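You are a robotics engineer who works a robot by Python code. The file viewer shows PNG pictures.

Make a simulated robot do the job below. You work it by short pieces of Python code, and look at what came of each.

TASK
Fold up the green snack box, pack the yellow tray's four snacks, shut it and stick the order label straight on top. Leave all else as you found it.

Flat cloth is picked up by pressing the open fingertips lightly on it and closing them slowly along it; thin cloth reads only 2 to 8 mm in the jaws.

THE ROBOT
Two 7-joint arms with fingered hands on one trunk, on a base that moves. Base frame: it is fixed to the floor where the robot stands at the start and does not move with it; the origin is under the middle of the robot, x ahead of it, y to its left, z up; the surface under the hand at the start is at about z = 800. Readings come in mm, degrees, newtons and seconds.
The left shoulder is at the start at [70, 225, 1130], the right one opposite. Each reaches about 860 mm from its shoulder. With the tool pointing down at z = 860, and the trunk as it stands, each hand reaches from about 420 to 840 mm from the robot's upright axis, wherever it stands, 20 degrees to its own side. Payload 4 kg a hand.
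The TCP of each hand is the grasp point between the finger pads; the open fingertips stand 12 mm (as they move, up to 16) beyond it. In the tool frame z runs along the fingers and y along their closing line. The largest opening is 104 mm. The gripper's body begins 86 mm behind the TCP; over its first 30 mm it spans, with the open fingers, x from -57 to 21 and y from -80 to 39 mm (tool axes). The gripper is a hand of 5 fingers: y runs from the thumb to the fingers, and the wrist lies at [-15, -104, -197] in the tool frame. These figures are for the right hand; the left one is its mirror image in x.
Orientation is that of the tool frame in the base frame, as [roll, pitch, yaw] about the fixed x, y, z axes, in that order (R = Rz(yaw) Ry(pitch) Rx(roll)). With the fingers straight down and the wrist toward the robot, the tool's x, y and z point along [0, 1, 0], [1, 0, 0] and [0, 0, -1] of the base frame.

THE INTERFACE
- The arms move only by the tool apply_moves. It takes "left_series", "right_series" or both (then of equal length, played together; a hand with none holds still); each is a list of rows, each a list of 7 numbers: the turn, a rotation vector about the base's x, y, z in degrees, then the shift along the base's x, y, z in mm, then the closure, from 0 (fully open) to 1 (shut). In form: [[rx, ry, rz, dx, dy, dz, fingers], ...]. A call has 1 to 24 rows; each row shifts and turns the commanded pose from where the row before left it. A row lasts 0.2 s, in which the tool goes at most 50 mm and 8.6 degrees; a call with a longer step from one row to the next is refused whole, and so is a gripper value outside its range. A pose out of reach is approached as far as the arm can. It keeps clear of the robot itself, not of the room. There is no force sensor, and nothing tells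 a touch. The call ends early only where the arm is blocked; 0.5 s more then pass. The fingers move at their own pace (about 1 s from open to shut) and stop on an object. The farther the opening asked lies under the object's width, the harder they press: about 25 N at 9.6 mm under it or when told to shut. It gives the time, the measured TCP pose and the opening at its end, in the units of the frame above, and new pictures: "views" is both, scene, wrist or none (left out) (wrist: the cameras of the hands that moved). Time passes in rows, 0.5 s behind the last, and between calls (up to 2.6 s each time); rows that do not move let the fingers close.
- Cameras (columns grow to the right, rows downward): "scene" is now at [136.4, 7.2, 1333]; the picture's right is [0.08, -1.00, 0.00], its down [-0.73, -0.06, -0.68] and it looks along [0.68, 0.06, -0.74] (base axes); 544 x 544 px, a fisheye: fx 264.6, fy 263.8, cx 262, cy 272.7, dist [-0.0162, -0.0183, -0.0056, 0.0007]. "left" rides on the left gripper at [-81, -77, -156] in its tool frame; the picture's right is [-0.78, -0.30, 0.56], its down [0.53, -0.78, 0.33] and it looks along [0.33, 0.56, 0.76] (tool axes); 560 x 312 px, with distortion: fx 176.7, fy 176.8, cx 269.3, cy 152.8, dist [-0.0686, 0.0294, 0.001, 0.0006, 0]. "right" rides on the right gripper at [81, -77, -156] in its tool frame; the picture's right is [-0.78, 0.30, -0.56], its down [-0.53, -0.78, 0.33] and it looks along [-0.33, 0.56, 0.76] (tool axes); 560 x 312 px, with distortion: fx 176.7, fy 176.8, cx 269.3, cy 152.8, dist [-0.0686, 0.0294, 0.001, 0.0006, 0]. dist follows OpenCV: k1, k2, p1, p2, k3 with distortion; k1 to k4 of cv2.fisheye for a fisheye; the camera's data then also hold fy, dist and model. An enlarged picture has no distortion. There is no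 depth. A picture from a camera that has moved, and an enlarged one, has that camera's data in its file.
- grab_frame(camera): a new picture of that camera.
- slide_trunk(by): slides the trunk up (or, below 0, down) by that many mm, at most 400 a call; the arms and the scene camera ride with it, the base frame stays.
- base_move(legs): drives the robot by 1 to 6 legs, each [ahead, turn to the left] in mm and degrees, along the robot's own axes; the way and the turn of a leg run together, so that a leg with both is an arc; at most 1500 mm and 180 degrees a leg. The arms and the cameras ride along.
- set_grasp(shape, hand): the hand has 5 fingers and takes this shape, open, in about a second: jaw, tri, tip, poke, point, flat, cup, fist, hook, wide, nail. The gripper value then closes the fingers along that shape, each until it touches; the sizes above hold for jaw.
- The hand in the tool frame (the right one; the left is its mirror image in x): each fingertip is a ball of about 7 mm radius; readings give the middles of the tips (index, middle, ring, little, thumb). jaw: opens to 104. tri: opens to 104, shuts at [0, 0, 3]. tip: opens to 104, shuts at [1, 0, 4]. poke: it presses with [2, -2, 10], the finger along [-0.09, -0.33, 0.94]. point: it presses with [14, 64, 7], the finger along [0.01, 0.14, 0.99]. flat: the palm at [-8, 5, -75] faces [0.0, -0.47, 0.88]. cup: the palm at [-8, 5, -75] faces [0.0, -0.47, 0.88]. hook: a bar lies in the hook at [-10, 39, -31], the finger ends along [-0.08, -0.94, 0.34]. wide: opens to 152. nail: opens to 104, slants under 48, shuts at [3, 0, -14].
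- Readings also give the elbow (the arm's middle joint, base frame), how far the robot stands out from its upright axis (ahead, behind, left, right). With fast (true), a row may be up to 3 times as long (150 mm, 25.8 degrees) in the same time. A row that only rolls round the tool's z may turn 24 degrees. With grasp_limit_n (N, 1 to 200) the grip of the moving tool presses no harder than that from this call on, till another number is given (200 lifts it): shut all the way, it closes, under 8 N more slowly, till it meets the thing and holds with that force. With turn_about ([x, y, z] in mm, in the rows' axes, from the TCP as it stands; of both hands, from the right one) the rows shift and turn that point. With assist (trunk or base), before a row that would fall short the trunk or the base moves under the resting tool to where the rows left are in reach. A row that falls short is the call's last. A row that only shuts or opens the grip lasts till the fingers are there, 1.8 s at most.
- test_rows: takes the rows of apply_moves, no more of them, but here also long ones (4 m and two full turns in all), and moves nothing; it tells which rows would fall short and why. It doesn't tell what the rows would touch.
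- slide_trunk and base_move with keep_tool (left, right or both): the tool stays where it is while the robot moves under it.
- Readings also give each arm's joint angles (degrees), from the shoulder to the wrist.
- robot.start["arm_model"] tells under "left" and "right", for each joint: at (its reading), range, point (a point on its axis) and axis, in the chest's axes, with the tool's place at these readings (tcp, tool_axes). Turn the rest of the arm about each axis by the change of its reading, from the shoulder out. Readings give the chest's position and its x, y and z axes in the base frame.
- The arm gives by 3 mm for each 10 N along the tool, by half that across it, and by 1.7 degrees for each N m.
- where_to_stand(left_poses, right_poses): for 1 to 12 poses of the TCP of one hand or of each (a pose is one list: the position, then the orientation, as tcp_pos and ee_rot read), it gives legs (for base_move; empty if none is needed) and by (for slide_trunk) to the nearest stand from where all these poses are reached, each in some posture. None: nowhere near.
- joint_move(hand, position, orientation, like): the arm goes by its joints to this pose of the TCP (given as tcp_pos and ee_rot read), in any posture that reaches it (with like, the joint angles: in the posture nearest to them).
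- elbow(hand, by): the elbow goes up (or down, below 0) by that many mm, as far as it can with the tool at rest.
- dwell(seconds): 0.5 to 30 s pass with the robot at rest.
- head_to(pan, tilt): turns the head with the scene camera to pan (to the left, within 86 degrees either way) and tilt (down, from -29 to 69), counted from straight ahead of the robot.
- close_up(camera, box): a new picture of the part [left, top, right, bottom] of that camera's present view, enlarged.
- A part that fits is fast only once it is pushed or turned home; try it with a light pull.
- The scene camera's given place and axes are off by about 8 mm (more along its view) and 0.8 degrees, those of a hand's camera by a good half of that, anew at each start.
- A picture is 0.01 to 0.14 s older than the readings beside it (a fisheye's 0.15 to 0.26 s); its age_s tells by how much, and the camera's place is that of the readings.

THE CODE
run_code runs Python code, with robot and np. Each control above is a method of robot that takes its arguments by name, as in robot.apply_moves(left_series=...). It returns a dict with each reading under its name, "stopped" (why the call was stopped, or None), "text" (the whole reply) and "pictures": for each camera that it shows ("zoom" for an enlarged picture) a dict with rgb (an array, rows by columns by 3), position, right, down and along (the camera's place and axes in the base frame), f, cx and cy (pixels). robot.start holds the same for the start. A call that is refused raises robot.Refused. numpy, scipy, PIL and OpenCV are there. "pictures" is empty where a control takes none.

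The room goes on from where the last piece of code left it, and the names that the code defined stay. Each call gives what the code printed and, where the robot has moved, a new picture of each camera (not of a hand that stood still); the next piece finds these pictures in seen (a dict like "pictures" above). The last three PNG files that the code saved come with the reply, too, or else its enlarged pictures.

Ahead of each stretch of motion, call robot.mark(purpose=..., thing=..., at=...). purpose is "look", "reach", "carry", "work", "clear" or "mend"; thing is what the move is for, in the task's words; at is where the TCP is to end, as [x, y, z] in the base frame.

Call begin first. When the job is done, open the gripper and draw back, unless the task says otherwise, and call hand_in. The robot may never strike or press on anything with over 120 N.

Request:
begin()

```text
The code runs in /workdir/runs/start0.
t: 0.0
left_tcp_pos: [474.9, 267.4, 1043.2]
left_ee_rot: [180.0, 0.0, 90.1]
left_grip_width: 104.0
left_shape: jaw
left_fingertips: [[-6.2, 58.1, 3.1], [10.1, 59.5, 4.4], [28.0, 59.6, 0.5], [43.4, 56.5, -18.4], [0.2, -59.0, 2.3]]
left_joint angles: [59.3, 55.2, -28.1, 126.4, 62.7, -107.1, 47.5]
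left_elbow: [248.6, 492.0, 1045.0]
right_tcp_pos: [535.1, -163.6, 1065.1]
right_ee_rot: [-180.0, 0.0, 89.9]
right_grip_width: 103.3
right_shape: jaw
right_fingertips: [[5.6, 58.3, 3.1], [-11.4, 59.0, 3.8], [-28.1, 59.4, -0.1], [-42.7, 57.2, -19.4], [0.5, -59.2, 2.6]]
right_joint angles: [84.7, 41.9, -57.9, 112.9, -117.8, 101.9, -120.7]
right_elbow: [326.3, -432.8, 1117.5]
trunk travel left (down, up): [-625.0, 315.0]
robot x, y, heading: [-3.0, -1.6, 0.2]
stands out: [611.0, 270.0, 571.0, 509.0]
chest position: [-0.4, 0.3, 1129.9]
chest axes: [[1.0, 0.0, -0.0002], [0.0, 1.0, 0.0], [0.0002, 0.0, 1.0]]
head pan, tilt: [4.7, 47.3]
at 0 s; pictures: scene, right, left
```

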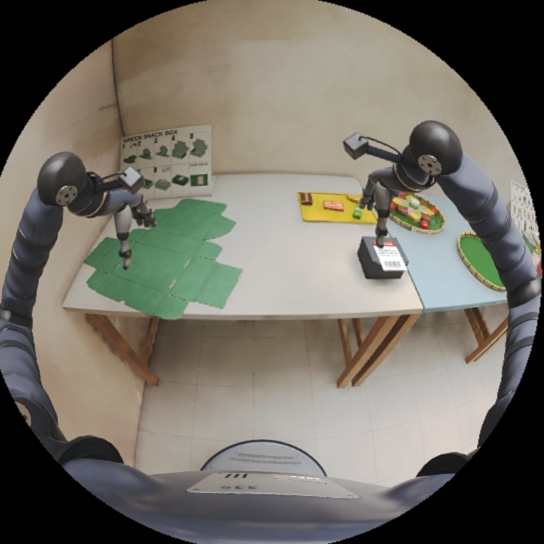

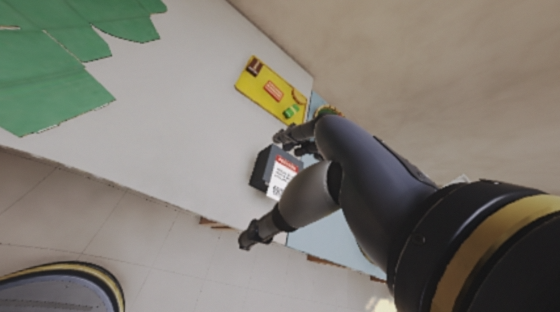

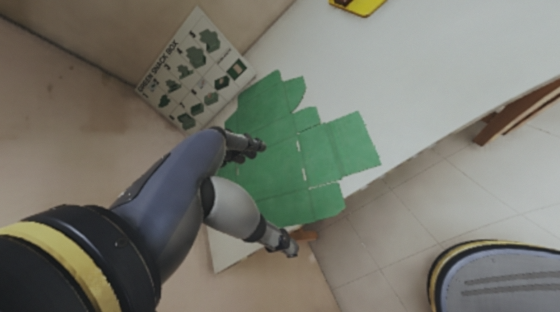

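```python
import numpy as np, cv2
from PIL import Image
print(robot.start.keys())
for k,v in robot.start['pictures'].items():
    print(k,{a:(b if a!='rgb' else b.shape) for a,b in v.items()})
print(robot.start['arm_model'])
def save(p,name,scale=1):
    im=Image.fromarray(p['rgb'])
    if scale!=1: im=im.resize((int(im.width*scale),int(im.height*scale)),Image.LANCZOS)
    im.save(name)
r=robot.close_up(camera='scene',box=[115,115,220,210]);save(r['pictures']['zoom'],'a.png')
print({a:(b if a!='rgb' else b.shape) for a,b in r['pictures']['zoom'].items()})
r=robot.close_up(camera='scene',box=[70,170,260,330]);save(r['pictures']['zoom'],'b.png')
r=robot.close_up(camera='scene',box=[285,165,435,300]);save(r['pictures']['zoom'],'c.png')
```

```text
dict_keys(['stopped', 'text', 't', 'left_tcp_pos', 'left_ee_rot', 'left_grip_width', 'left_shape', 'left_fingertips', 'left_joint angles', 'left_elbow', 'right_tcp_pos', 'right_ee_rot', 'right_grip_width', 'right_shape', 'right_fingertips', 'right_joint angles', 'right_elbow', 'trunk travel left (down, up)', 'robot x, y, heading', 'stands out', 'chest position', 'chest axes', 'head pan, tilt', 'pictures', 'arm_model'])
scene {'position': array([ 136.4,    7.2, 1333. ]), 'right': array([ 0.0824, -0.9966,  0.    ]), 'down': array([-0.7328, -0.0606, -0.6778]), 'along': array([ 0.6755,  0.0558, -0.7353]), 'f': 264.6, 'cx': 262.0, 'cy': 272.7, 'fy': 263.8, 'dist': array([-0.0162, -0.0183, -0.0056,  0.0007]), 'model': 'fisheye', 'age_s': 0.182, 'rgb': (544, 544, 3)}
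right {'position': array([ 457.1,  -82.8, 1221.7]), 'right': array([ 0.2974, -0.7758,  0.5564]), 'down': array([-0.7762, -0.5358, -0.3322]), 'along': array([ 0.5559, -0.333 , -0.7616]), 'f': 176.7, 'cx': 269.3, 'cy': 152.8, 'fy': 176.8, 'dist': array([-0.0686,  0.0294,  0.001 ,  0.0006,  0.    ]), 'model': 'radial', 'age_s': 0.08, 'rgb': (312, 560, 3)}
left {'position': array([ 396.5,  185.7, 1200.7]), 'right': array([-0.2953, -0.7764, -0.5567]), 'down': array([-0.7778,  0.5337, -0.3319]), 'along': array([ 0.5548,  0.335 , -0.7616]), 'f': 176.7, 'cx': 269.3, 'cy': 152.8, 'fy': 176.8, 'dist': array([-0.0686,  0.0294,  0.001 ,  0.0006,  0.    ]), 'model': 'radial', 'age_s': 0.07, 'rgb': (312, 560, 3)}
{'left': {'at': [59.28, 55.21, -28.1, 126.45, 62.67, -107.14, 47.48], 'range': [[-66.0, 170.0], [-23.0, 147.0], [-147.0, 147.0], [2.0, 144.0], [-164.0, 164.0], [-115.0, 115.0], [-172.0, 172.0]], 'point': [[69.8, 154.9, 0.1], [69.8, 224.9, 0.1], [118.4, 306.2, -28.8], [247.4, 490.6, -84.9], [298.1, 430.7, -21.0], [369.5, 282.3, 110.6], [402.6, 282.3, 66.7]], 'axis': [[0.0, -1.0, 0.0], [0.5107, 0.0, 0.8597], [-0.4906, -0.8212, 0.2914], [0.3822, -0.5033, -0.775], [-0.3384, 0.7041, -0.6242], [-0.5885, -0.676, -0.4435], [-0.6019, 0.0, 0.7986]], 'slides': [False, False, False, False, False, False, False], 'tcp': [473.9, 267.3, -86.6], 'tool_axes': [[-0.0002, 1.0, -0.0001], [1.0, 0.0002, 0.0001], [0.0001, -0.0001, -1.0]]}, 'right': {'at': [84.67, 41.85, -57.88, 112.94, -117.84, 101.94, -120.72], 'range': [[-66.0, 170.0], [-23.0, 147.0], [-147.0, 147.0], [2.0, 144.0], [-164.0, 164.0], [-115.0, 115.0], [-172.0, 172.0]], 'point': [[69.8, -155.1, 0.1], [69.8, -225.1, 0.1], [143.2, -291.1, -6.8], [326.8, -432.6, -13.2], [372.4, -356.6, 35.5], [430.3, -179.3, 133.8], [463.4, -179.3, 89.9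]], 'axis': [[0.0, -1.0, 0.0], [-0.0927, 0.0, -0.9957], [0.7416, -0.6672, -0.0691], [-0.2747, -0.3961, 0.8762], [0.2745, 0.841, 0.4662], [-0.6865, 0.5109, -0.5174], [0.6019, 0.0002, -0.7985]], 'slides': [False, False, False, False, False, False, False], 'tcp': [534.8, -164.3, -63.4], 'tool_axes': [[-0.0001, 1.0, 0.0001], [1.0, 0.0001, 0.0001], [0.0001, 0.0001, -1.0]]}}
{'position': array([ 136.4,    7.2, 1333. ]), 'right': array([ 0.0824, -0.9966,  0.    ]), 'down': array([-0.7328, -0.0606, -0.6778]), 'along': array([ 0.6755,  0.0558, -0.7353]), 'f': 926.5, 'cx': 695.3, 'cy': 759.4, 'age_s': 0.182, 'rgb': (544, 544, 3)}
at 0 s; pictures: a.png, b.png, c.png
```

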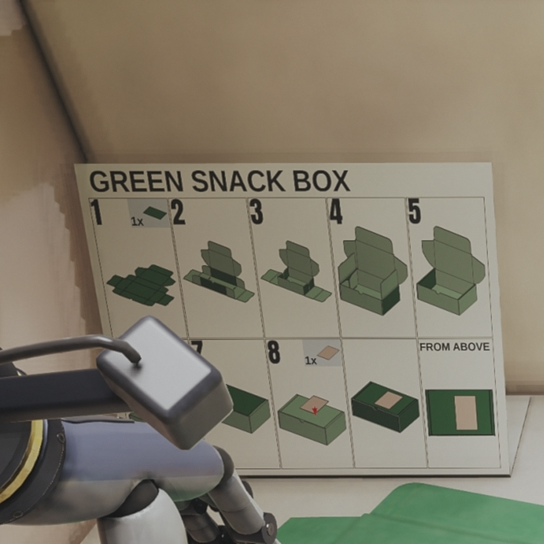

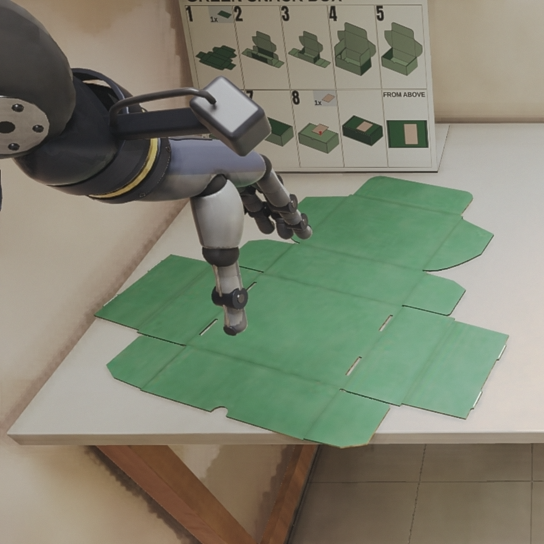

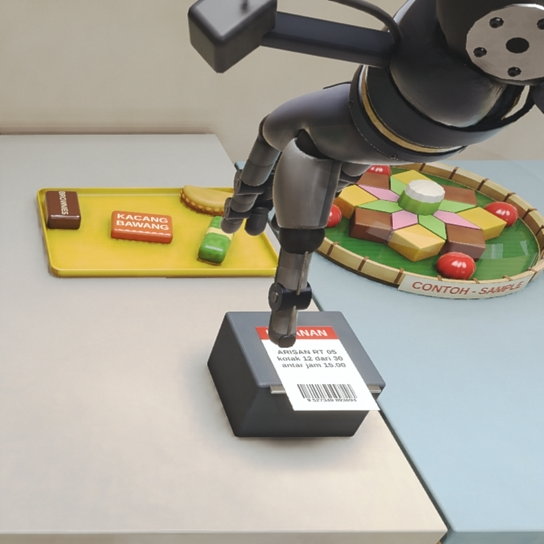

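```python
r=robot.close_up(camera='scene',box=[120,132,170,182]);save(r['pictures']['zoom'],'a.png',1.6)
r=robot.close_up(camera='scene',box=[162,128,215,181]);save(r['pictures']['zoom'],'b.png',1.6)
r=robot.close_up(camera='left',box=[130,0,260,135]);save(r['pictures']['zoom'],'c.png',1.6)
print(r['pictures']['zoom']['rgb'].shape)
```

```text
(312, 560, 3)
at 0 s; pictures: a.png, b.png, c.png
```

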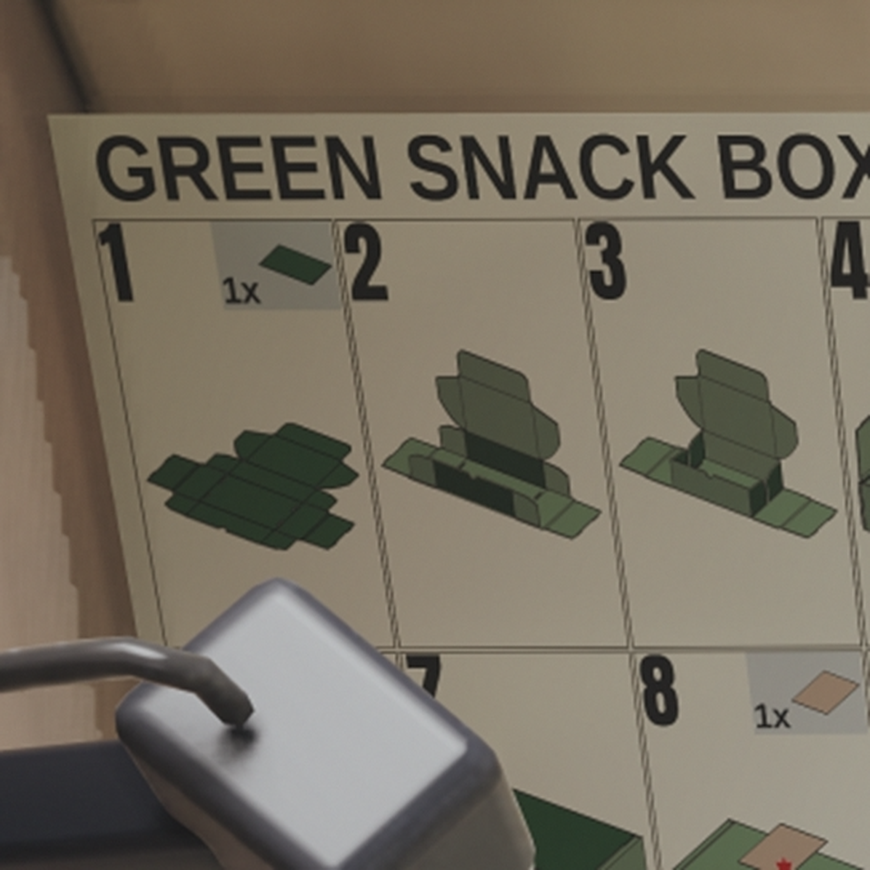

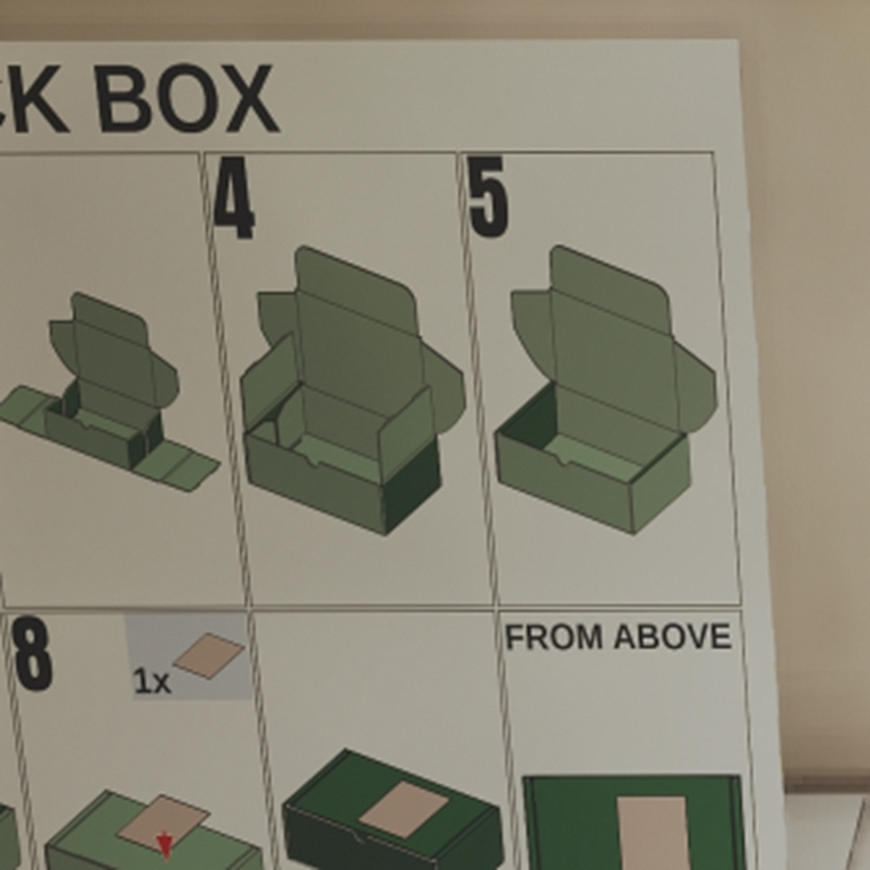

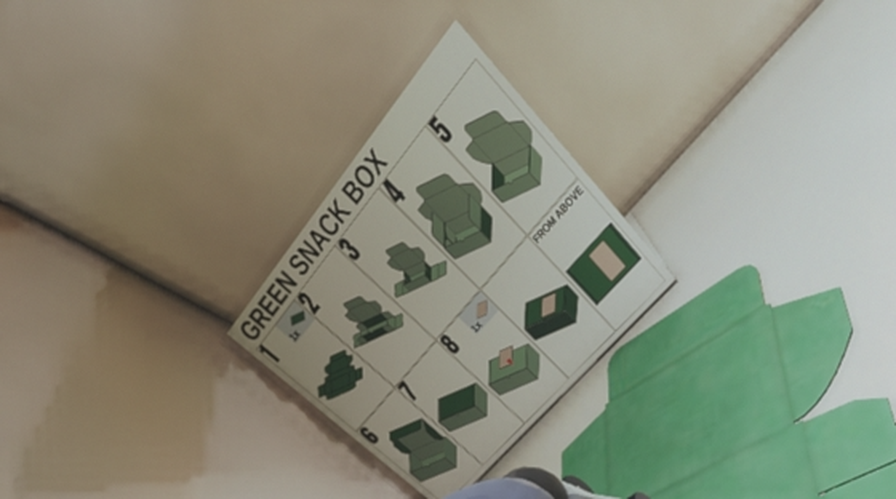

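```python
r=robot.close_up(camera='left',box=[165,80,235,135]);p=r['pictures']['zoom'];
Image.fromarray(p['rgb']).resize((1120,624),Image.LANCZOS).rotate(-50,expand=True).save('a.png')
r=robot.close_up(camera='scene',box=[160,160,215,200]);save(r['pictures']['zoom'],'b.png',1.6)

def project(p,P):
    P=np.asarray(P,float); d=P-p['position']
    x=d@p['right']; y=d@p['down']; z=d@p['along']
    fy=p.get('fy',p['f']); m=p.get('model',None)
    if m=='fisheye':
        rr=np.hypot(x,y); th=np.arctan2(rr,z); k=p['dist']
        td=th*(1+k[0]*th**2+k[1]*th**4+k[2]*th**6+k[3]*th**8)
        s=td/np.maximum(rr,1e-9); u=x*s; v=y*s
    else:
        z=np.where(z>1e-6,z,1e-6)
        u=x/z; v=y/z
        if m=='radial':
            k1,k2,p1,p2,k3=p['dist']; r2=u*u+v*v
            f=1+k1*r2+k2*r2**2+k3*r2**3
            u,v=u*f+2*p1*u*v+p2*(r2+2*u*u), v*f+p1*(r2+2*v*v)+2*p2*u*v
    return np.stack([u*p['f']+p['cx'],v*fy+p['cy']],-1)
def ray(p,u,v):
    fy=p.get('fy',p['f']); m=p.get('model',None)
    a=(u-p['cx'])/p['f']; b=(v-p['cy'])/fy
    if m=='fisheye':
        td=np.hypot(a,b); k=p['dist']; th=td
        for i in range(30): th=td/(1+k[0]*th**2+k[1]*th**4+k[2]*th**6+k[3]*th**8)
        s=np.sin(th)/max(td,1e-9); d=np.array([a*s,b*s,np.cos(th)])
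    elif m=='radial':
        K=np.eye(3); q=cv2.undistortPointsIter(np.array([[[a,b]]],float),K,np.array(p['dist'],float),None,None,(cv2.TERM_CRITERIA_COUNT|cv2.TERM_CRITERIA_EPS,100,1e-9))[0,0]
        d=np.array([q[0],q[1],1.])
    else: d=np.array([a,b,1.])
    w=d[0]*p['right']+d[1]*p['down']+d[2]*p['along']
    return w/np.linalg.norm(w)
def onz(p,u,v,z=800):
    d=ray(p,u,v); t=(z-p['position'][2])/d[2]; return p['position']+t*d
def tri(obs):
    A=np.zeros((3,3));b=np.zeros(3)
    for p,u,v in obs:
        d=ray(p,u,v); M=np.eye(3)-np.outer(d,d); A+=M; b+=M@p['position']
    X=np.linalg.solve(A,b)
    res=[np.linalg.norm(np.cross(X-p['position'],ray(p,u,v))) for p,u,v in obs]
    return X,res
def ortho(p,x0,x1,y0,y1,z=800,s=2,grid=50):
    # image: up=+x, left=+y
    H=int((x1-x0)*s);W=int((y1-y0)*s)
    X=x1-(np.arange(H)+.5)/s;Y=y1-(np.arange(W)+.5)/s
    P=np.stack(np.broadcast_arrays(X[:,None],Y[None,:],np.full((1,1),z,float)),-1)
    uv=project(p,P).astype(np.float32)
    im=cv2.remap(p['rgb'],uv[...,0],uv[...,1],cv2.INTER_CUBIC)
    im=np.ascontiguousarray(im)
    if grid:
        for x in range(int(np.ceil(x0/grid)*grid),int(x1)+1,grid):
            r_=int((x1-x)*s); cv2.line(im,(0,r_),(12,r_),(255,0,0),1); cv2.putText(im,str(x),(14,r_+4),0,0.4,(255,0,0),1)
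            for y in range(int(np.ceil(y0/grid)*grid),int(y1)+1,grid):
                c=int((y1-y)*s); cv2.drawMarker(im,(c,r_),(255,0,0),cv2.MARKER_CROSS,5,1)
        for y in range(int(np.ceil(y0/grid)*grid),int(y1)+1,grid):
            c=int((y1-y)*s); cv2.putText(im,str(y),(c-12,12),0,0.4,(255,0,0),1)
    return im
z0=robot.close_up(camera='scene',box=[70,170,260,330])['pictures']['zoom']
Image.fromarray(ortho(z0,380,950,20,600,s=1.8)).save('c.png')
```

```text
at 0 s; pictures: a.png, b.png, c.png
```

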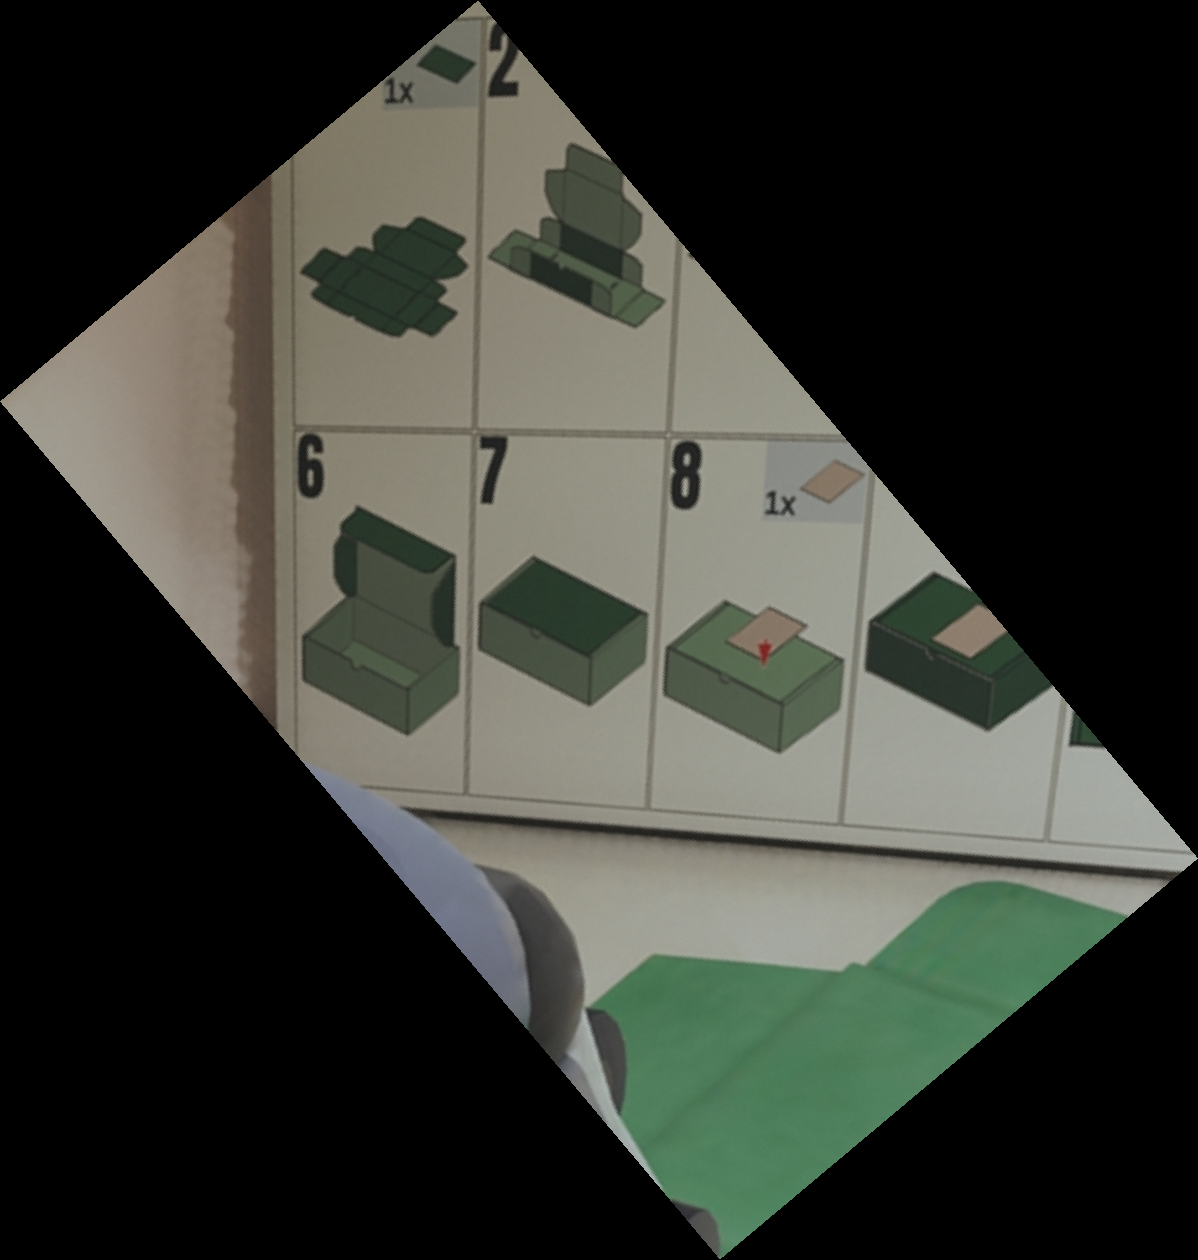

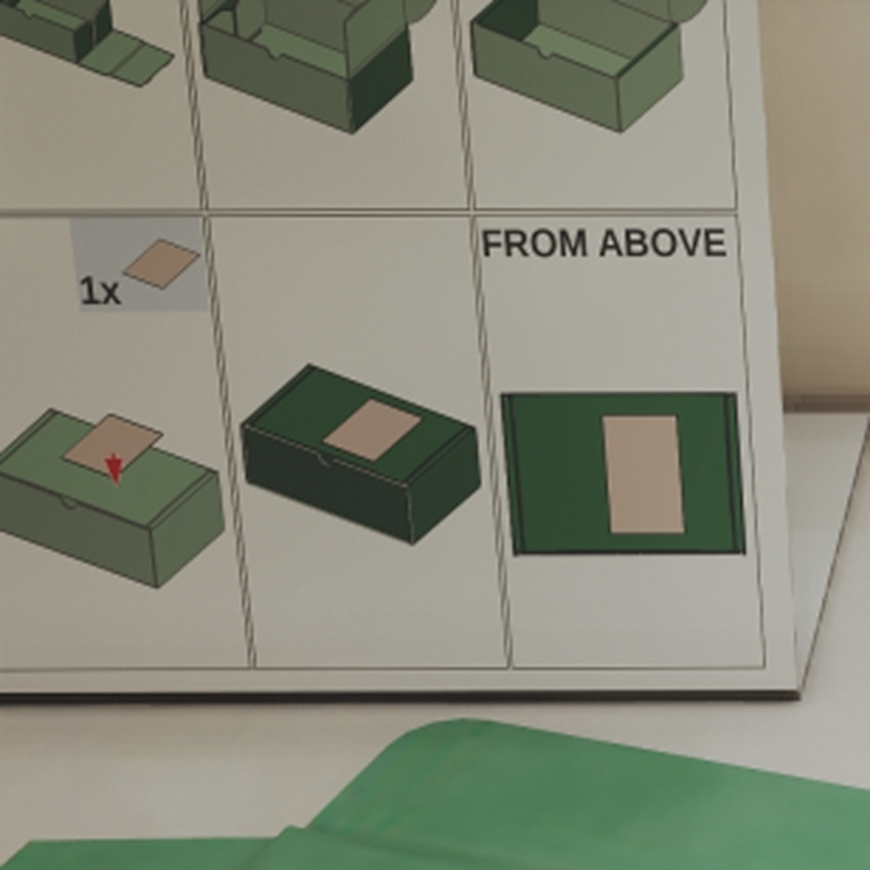

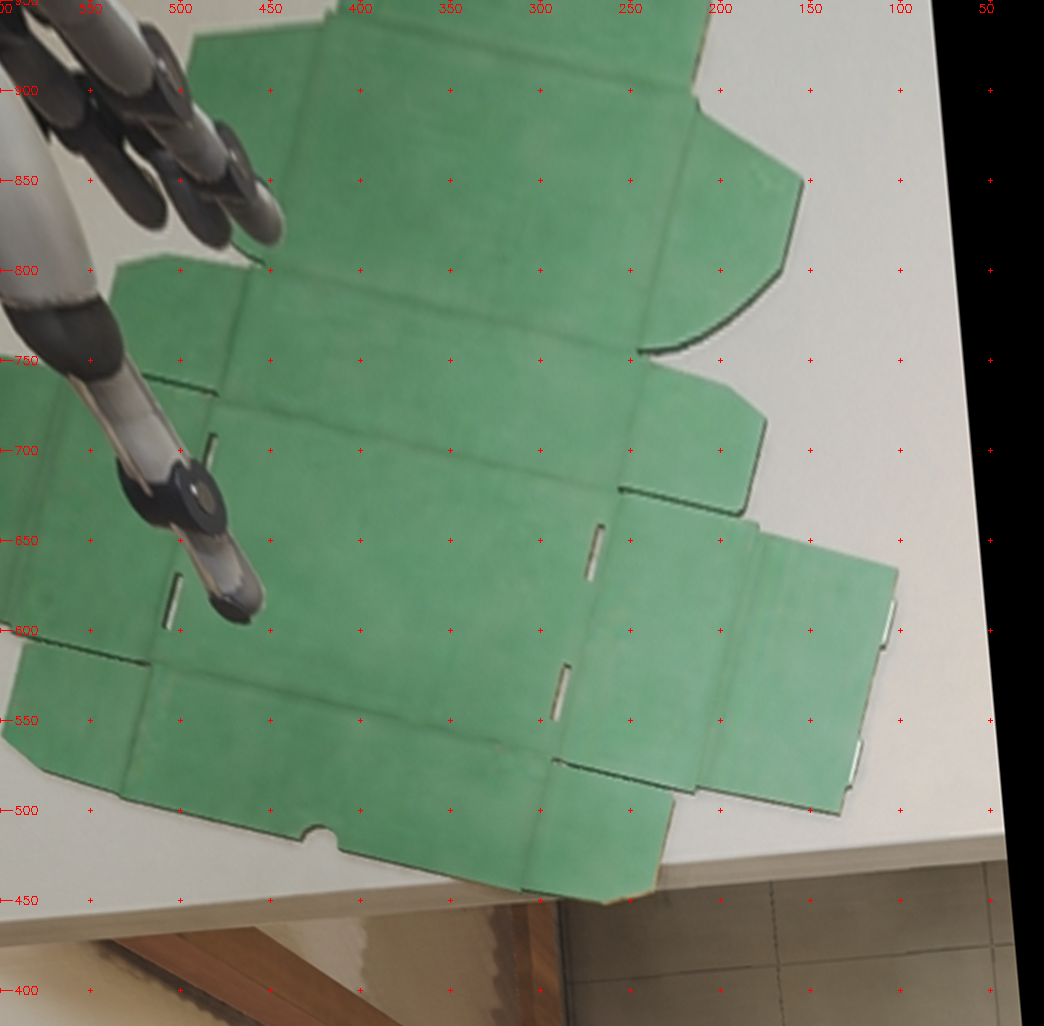

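```python
S0=robot.start['pictures']
zl=robot.close_up(camera='left',box=[200,60,420,240])['pictures']['zoom']
zr=robot.close_up(camera='right',box=[0,0,250,140])['pictures']['zoom']
Image.fromarray(ortho(zl,380,1050,20,750,s=1.4)).save('a.png')
Image.fromarray(ortho(zr,380,1050,20,750,s=1.4)).save('b.png')
Image.fromarray(ortho(S0['scene'],200,1300,-900,900,s=0.7,grid=100)).save('c.png')
```

```text
at 0 s; pictures: a.png, b.png, c.png
```

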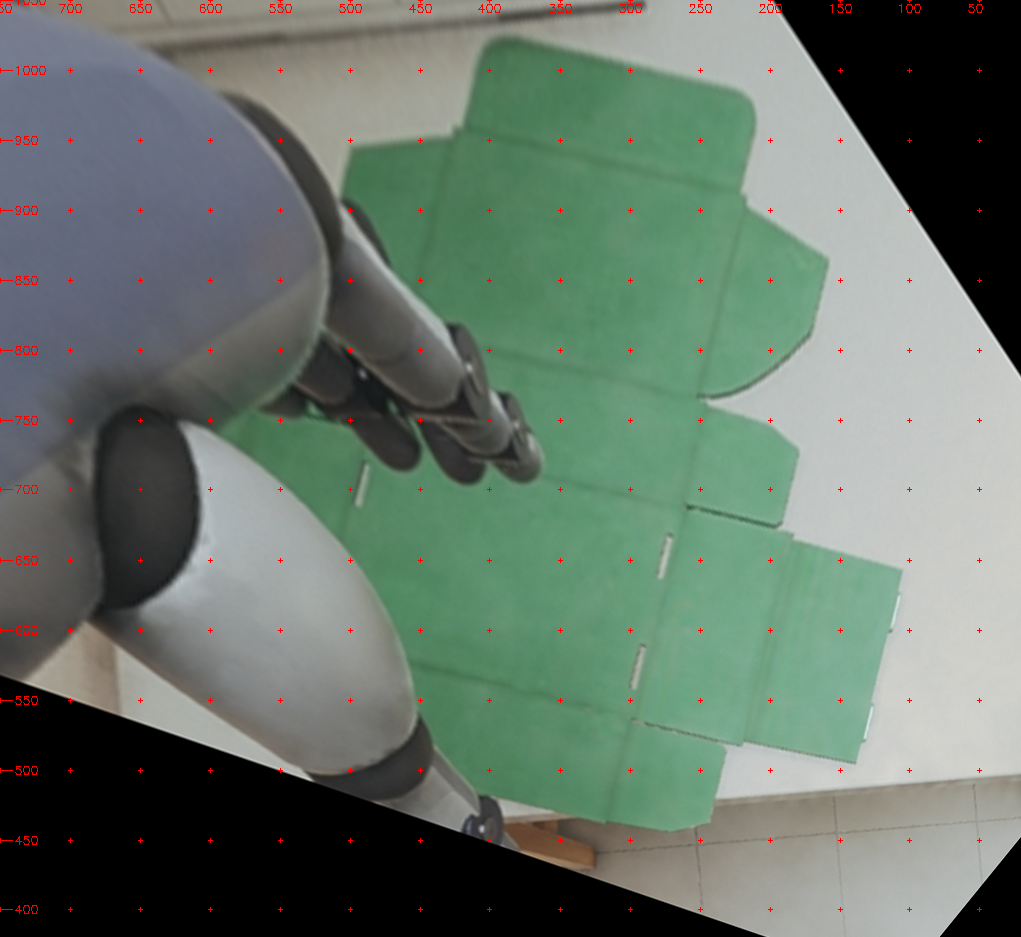

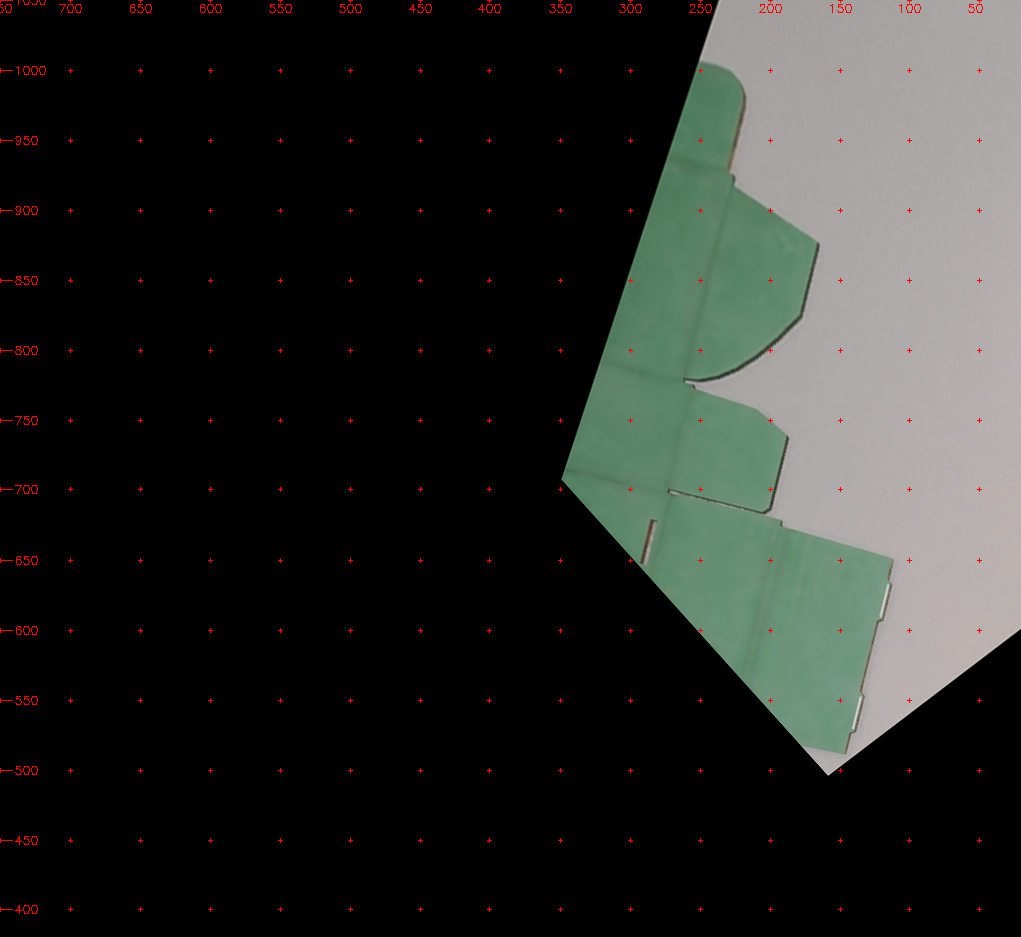

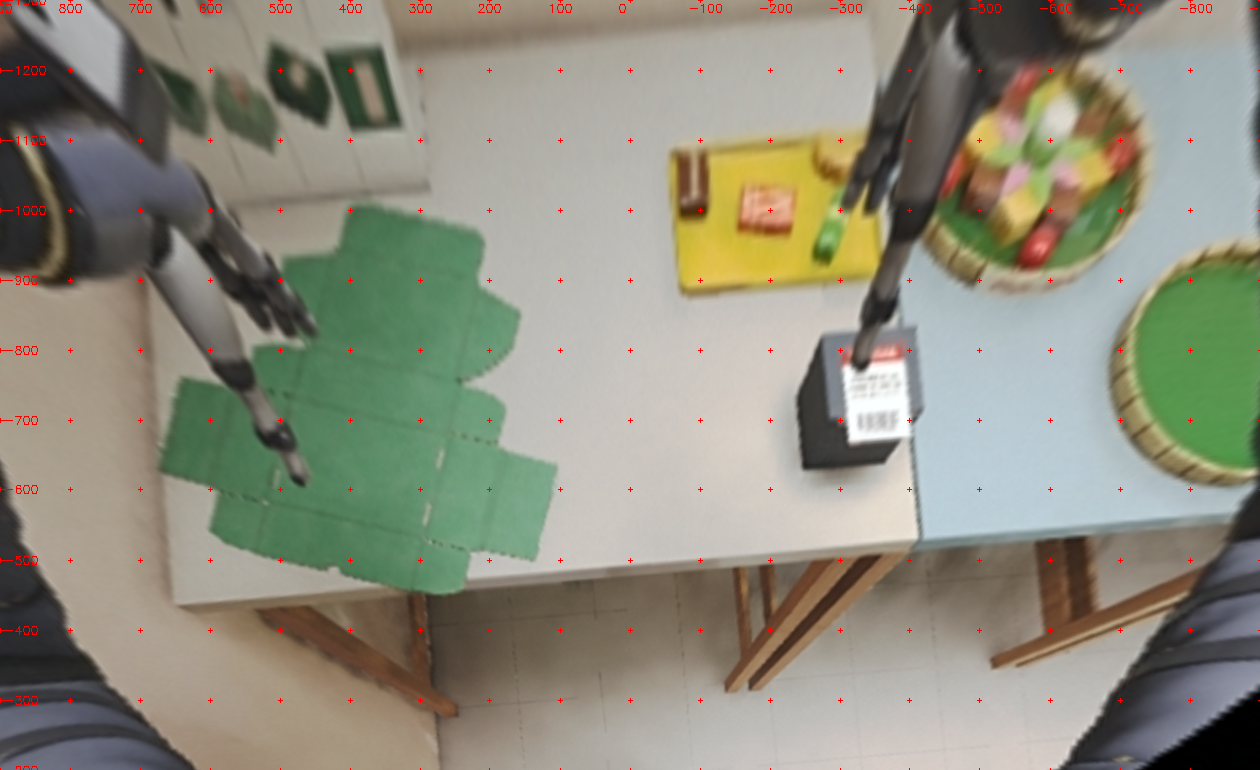

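```python
r=robot.close_up(camera='left',box=[290,105,390,190]);save(r['pictures']['zoom'],'a.png',2)
r=robot.close_up(camera='scene',box=[160,245,250,325]);save(r['pictures']['zoom'],'b.png',2)
r=robot.close_up(camera='scene',box=[75,225,165,315]);save(r['pictures']['zoom'],'c.png',2)
s=S0['scene']
for uv in [(143,400),(137,445),(135,460),(150,340)]: print(uv,onz(s,*uv,z=0))
for uv in [(62,306),(423,310),(350,176),(212,173)]: print(uv,onz(s,*uv,z=800))
```

```text
(143, 400) [383.83624953 665.59089965   0.        ]
(137, 445) [119.07018799 642.65353624   0.        ]
(135, 460) [ 28.65005114 638.65049787   0.        ]
(150, 340) [759.17851237 730.04907075   0.        ]
(62, 306) [436.10788198 649.2093539  800.        ]
(423, 310) [ 521.9793302  -409.94329154  800.        ]
(350, 176) [1288.81263568 -319.4319413   800.        ]
(212, 173) [1238.78273201  332.18794989  800.        ]
at 0 s; pictures: a.png, b.png, c.png
```

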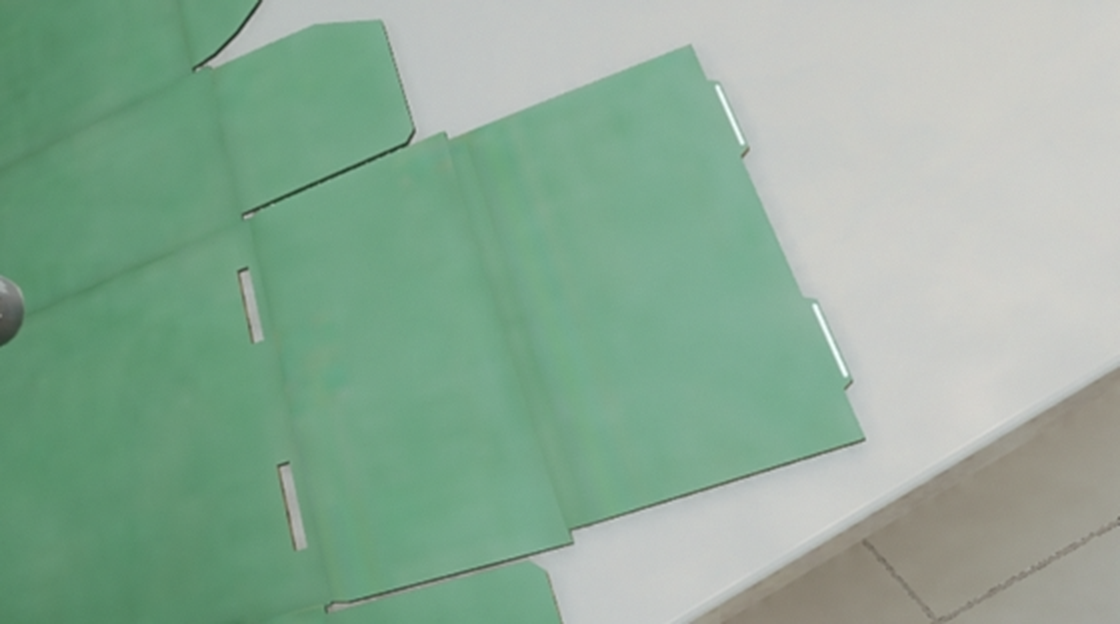

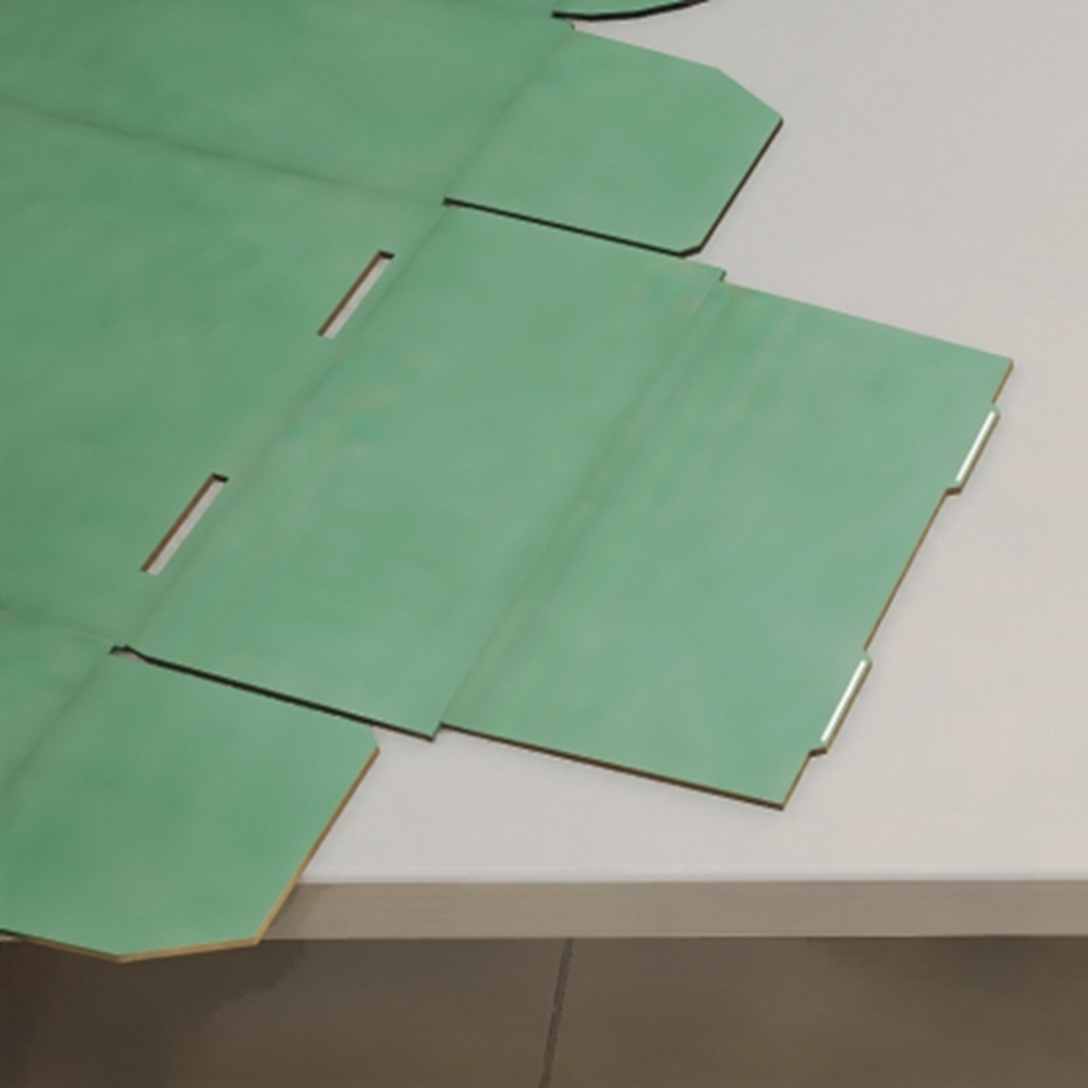

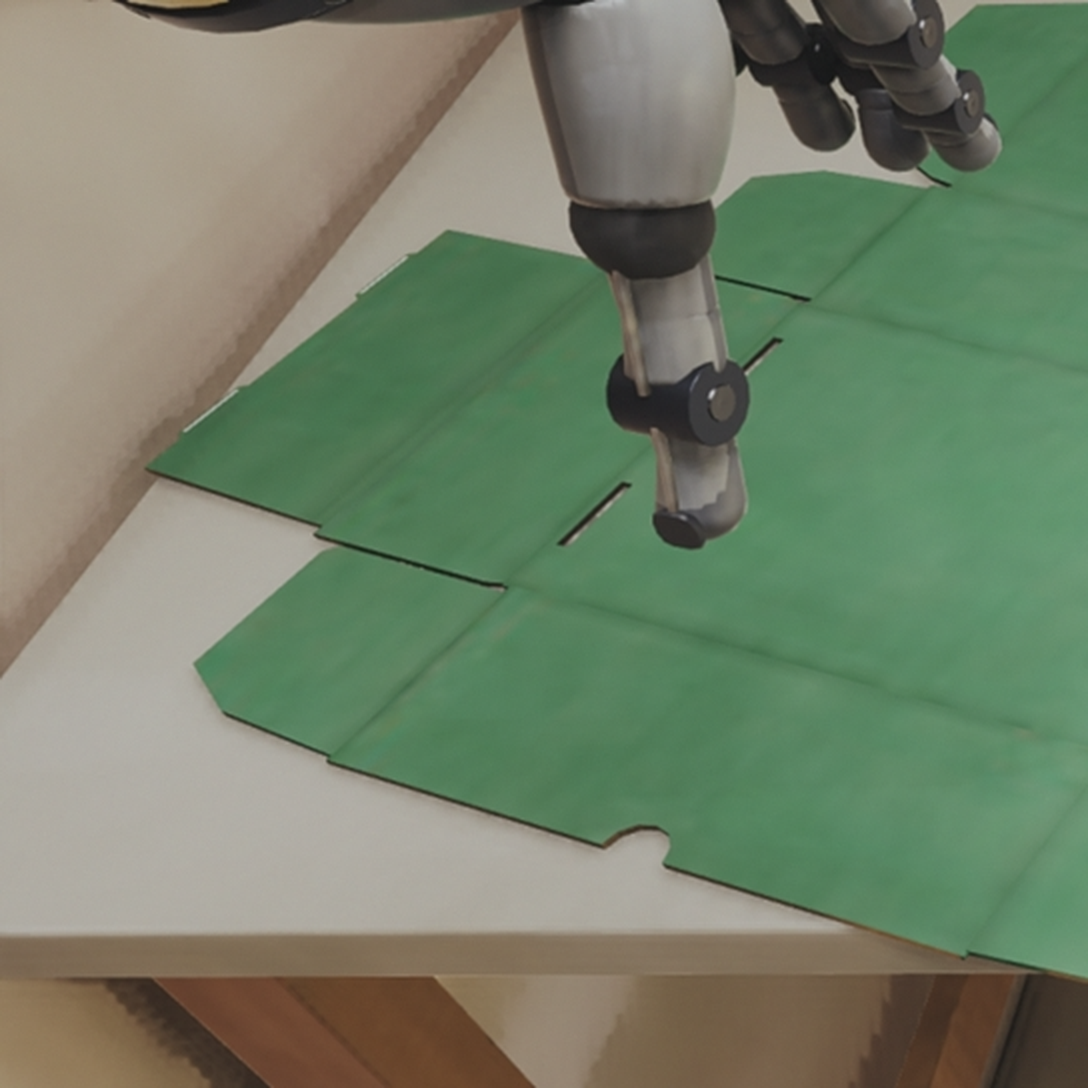

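```python
Z={}
def zoom(name,cam,box,scale=2,fn=None):
    r=robot.close_up(camera=cam,box=box); p=r['pictures']['zoom']; p['cam']=cam; p['scale']=scale
    p['rd']={k:v for k,v in r.items() if k not in('pictures','text')}
    Z[name]=p
    if fn: save(p,fn,scale)
    return p
zoom('L1','left',[290,105,390,190]);zoom('S1','scene',[160,245,250,325]);zoom('S2','scene',[75,225,165,315])
print(Z['S1']['rd'].keys())
zoom('R1','right',[0,0,180,140],2,'a.png')
zoom('S3','scene',[340,180,420,260],2,'b.png')
zoom('S4','scene',[110,195,190,275],2,'c.png')
from scipy.spatial.transform import Rotation as Rot
def Rm(rpy): return Rot.from_euler('xyz',rpy,degrees=True).as_matrix()
def tips(rd,h):
    return np.array(rd[h+'_tcp_pos'])+np.array(rd[h+'_fingertips'])@Rm(rd[h+'_ee_rot']).T
def up(p,P): return (project(p,P)+.5)*p.get('scale',1)-.5
print(up(Z['S3'],tips(robot.start,'right')).round(0)); print(up(Z['S4'],tips(robot.start,'left')).round(0))
```

```text
dict_keys(['stopped', '5.59 times; it has an f, cx and cy of its own'])
[[260. 432.]
 [347. 437.]
 [442. 422.]
 [561. 340.]
 [429. 820.]]
[[643. 417.]
 [562. 414.]
 [460. 392.]
 [329. 308.]
 [311. 858.]]
at 0 s; pictures: a.png, b.png, c.png
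```

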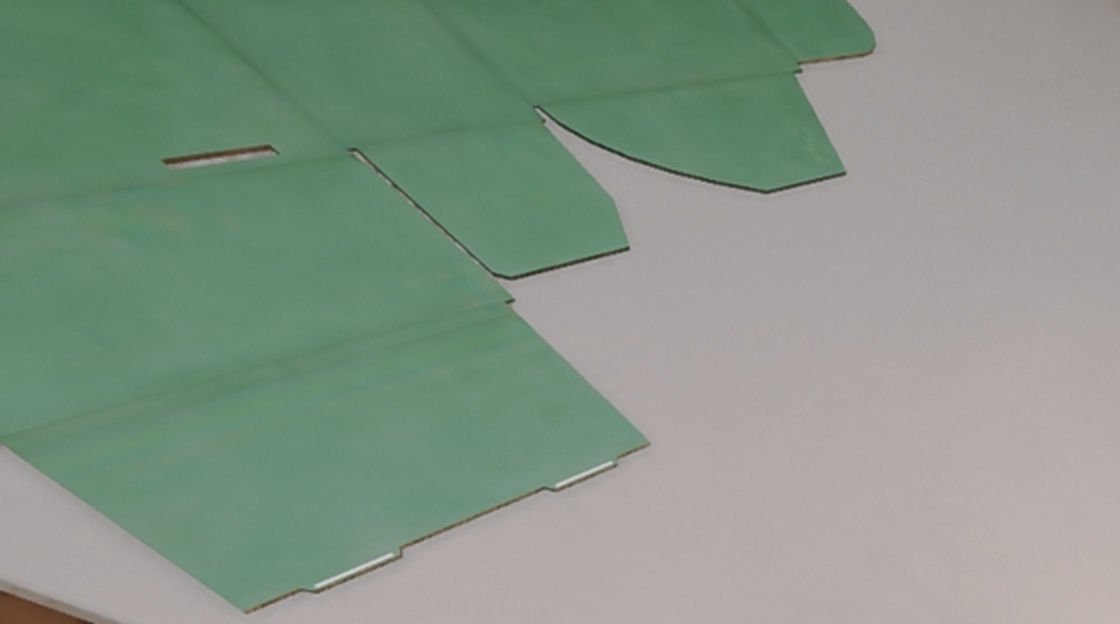

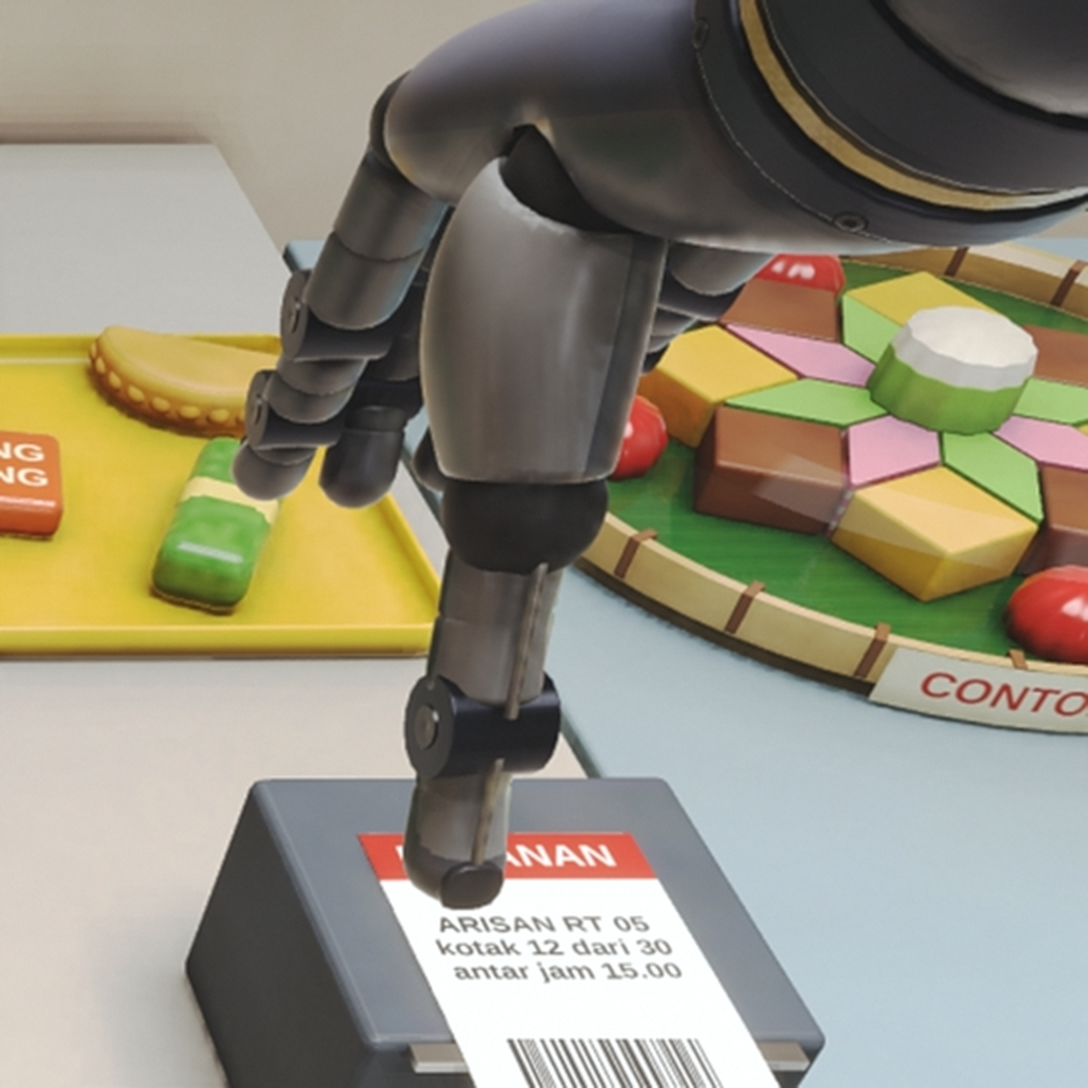

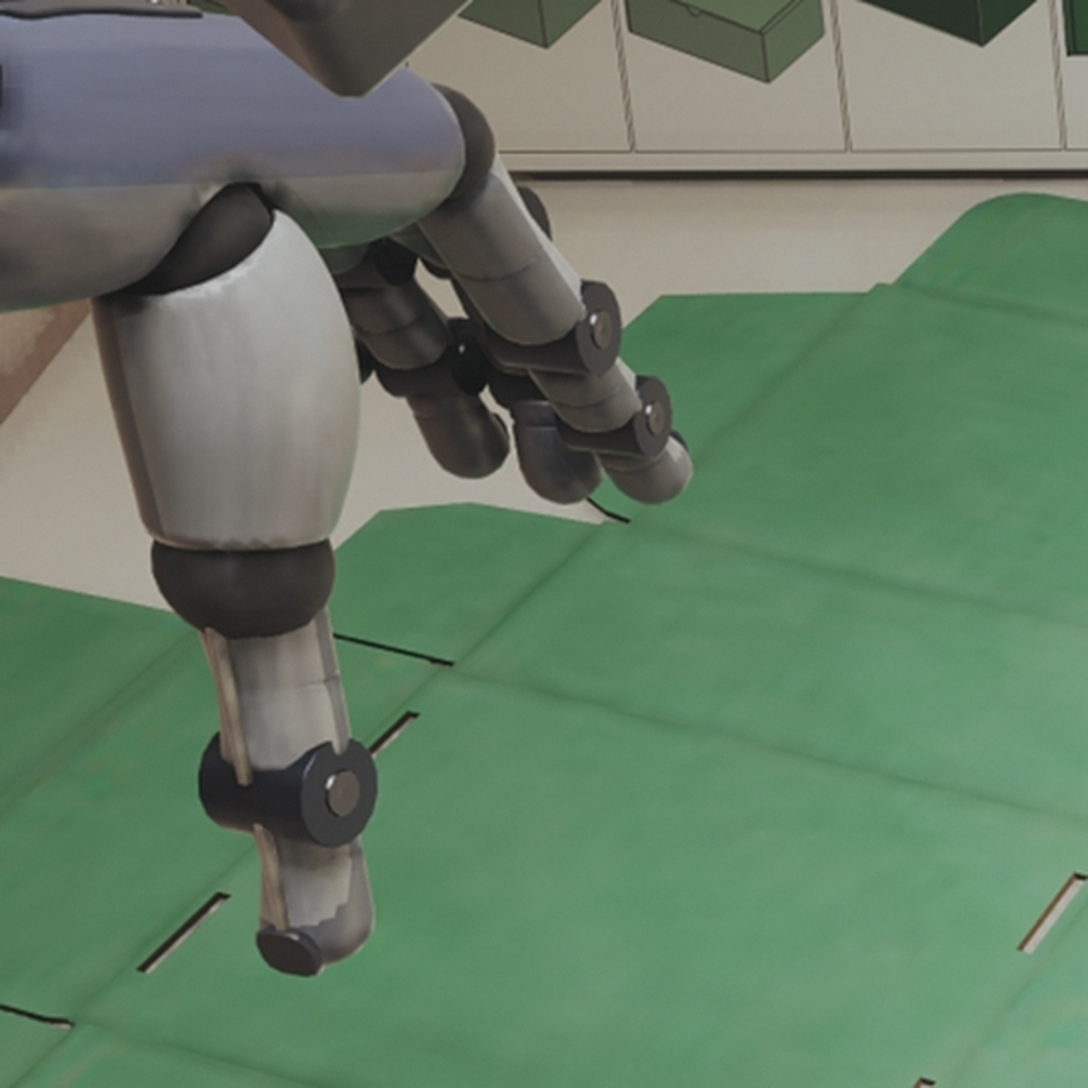

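```python
def zoom(name,cam,box,scale=2,fn=None):
    r=robot.close_up(camera=cam,box=box); p=r['pictures']['zoom']; p['cam']=cam; p['scale']=scale
    Z[name]=p
    if fn: save(p,fn,scale)
    return p
zoom('R2','right',[215,120,335,260],2,'a.png')
zoom('L2','left',[215,120,335,265],2,'b.png')
zoom('R3','right',[220,45,330,135],2,'c.png')
print(up(Z['R2'],tips(robot.start,'right')).round(0)); print(up(Z['L2'],tips(robot.start,'left')).round(0))
```

```text
[[570. 102.]
 [612. 133.]
 [662. 157.]
 [743. 169.]
 [434. 540.]]
[[504.  98.]
 [465. 126.]
 [415. 152.]
 [337. 167.]
 [627. 519.]]
at 0 s; pictures: a.png, b.png, c.png
```

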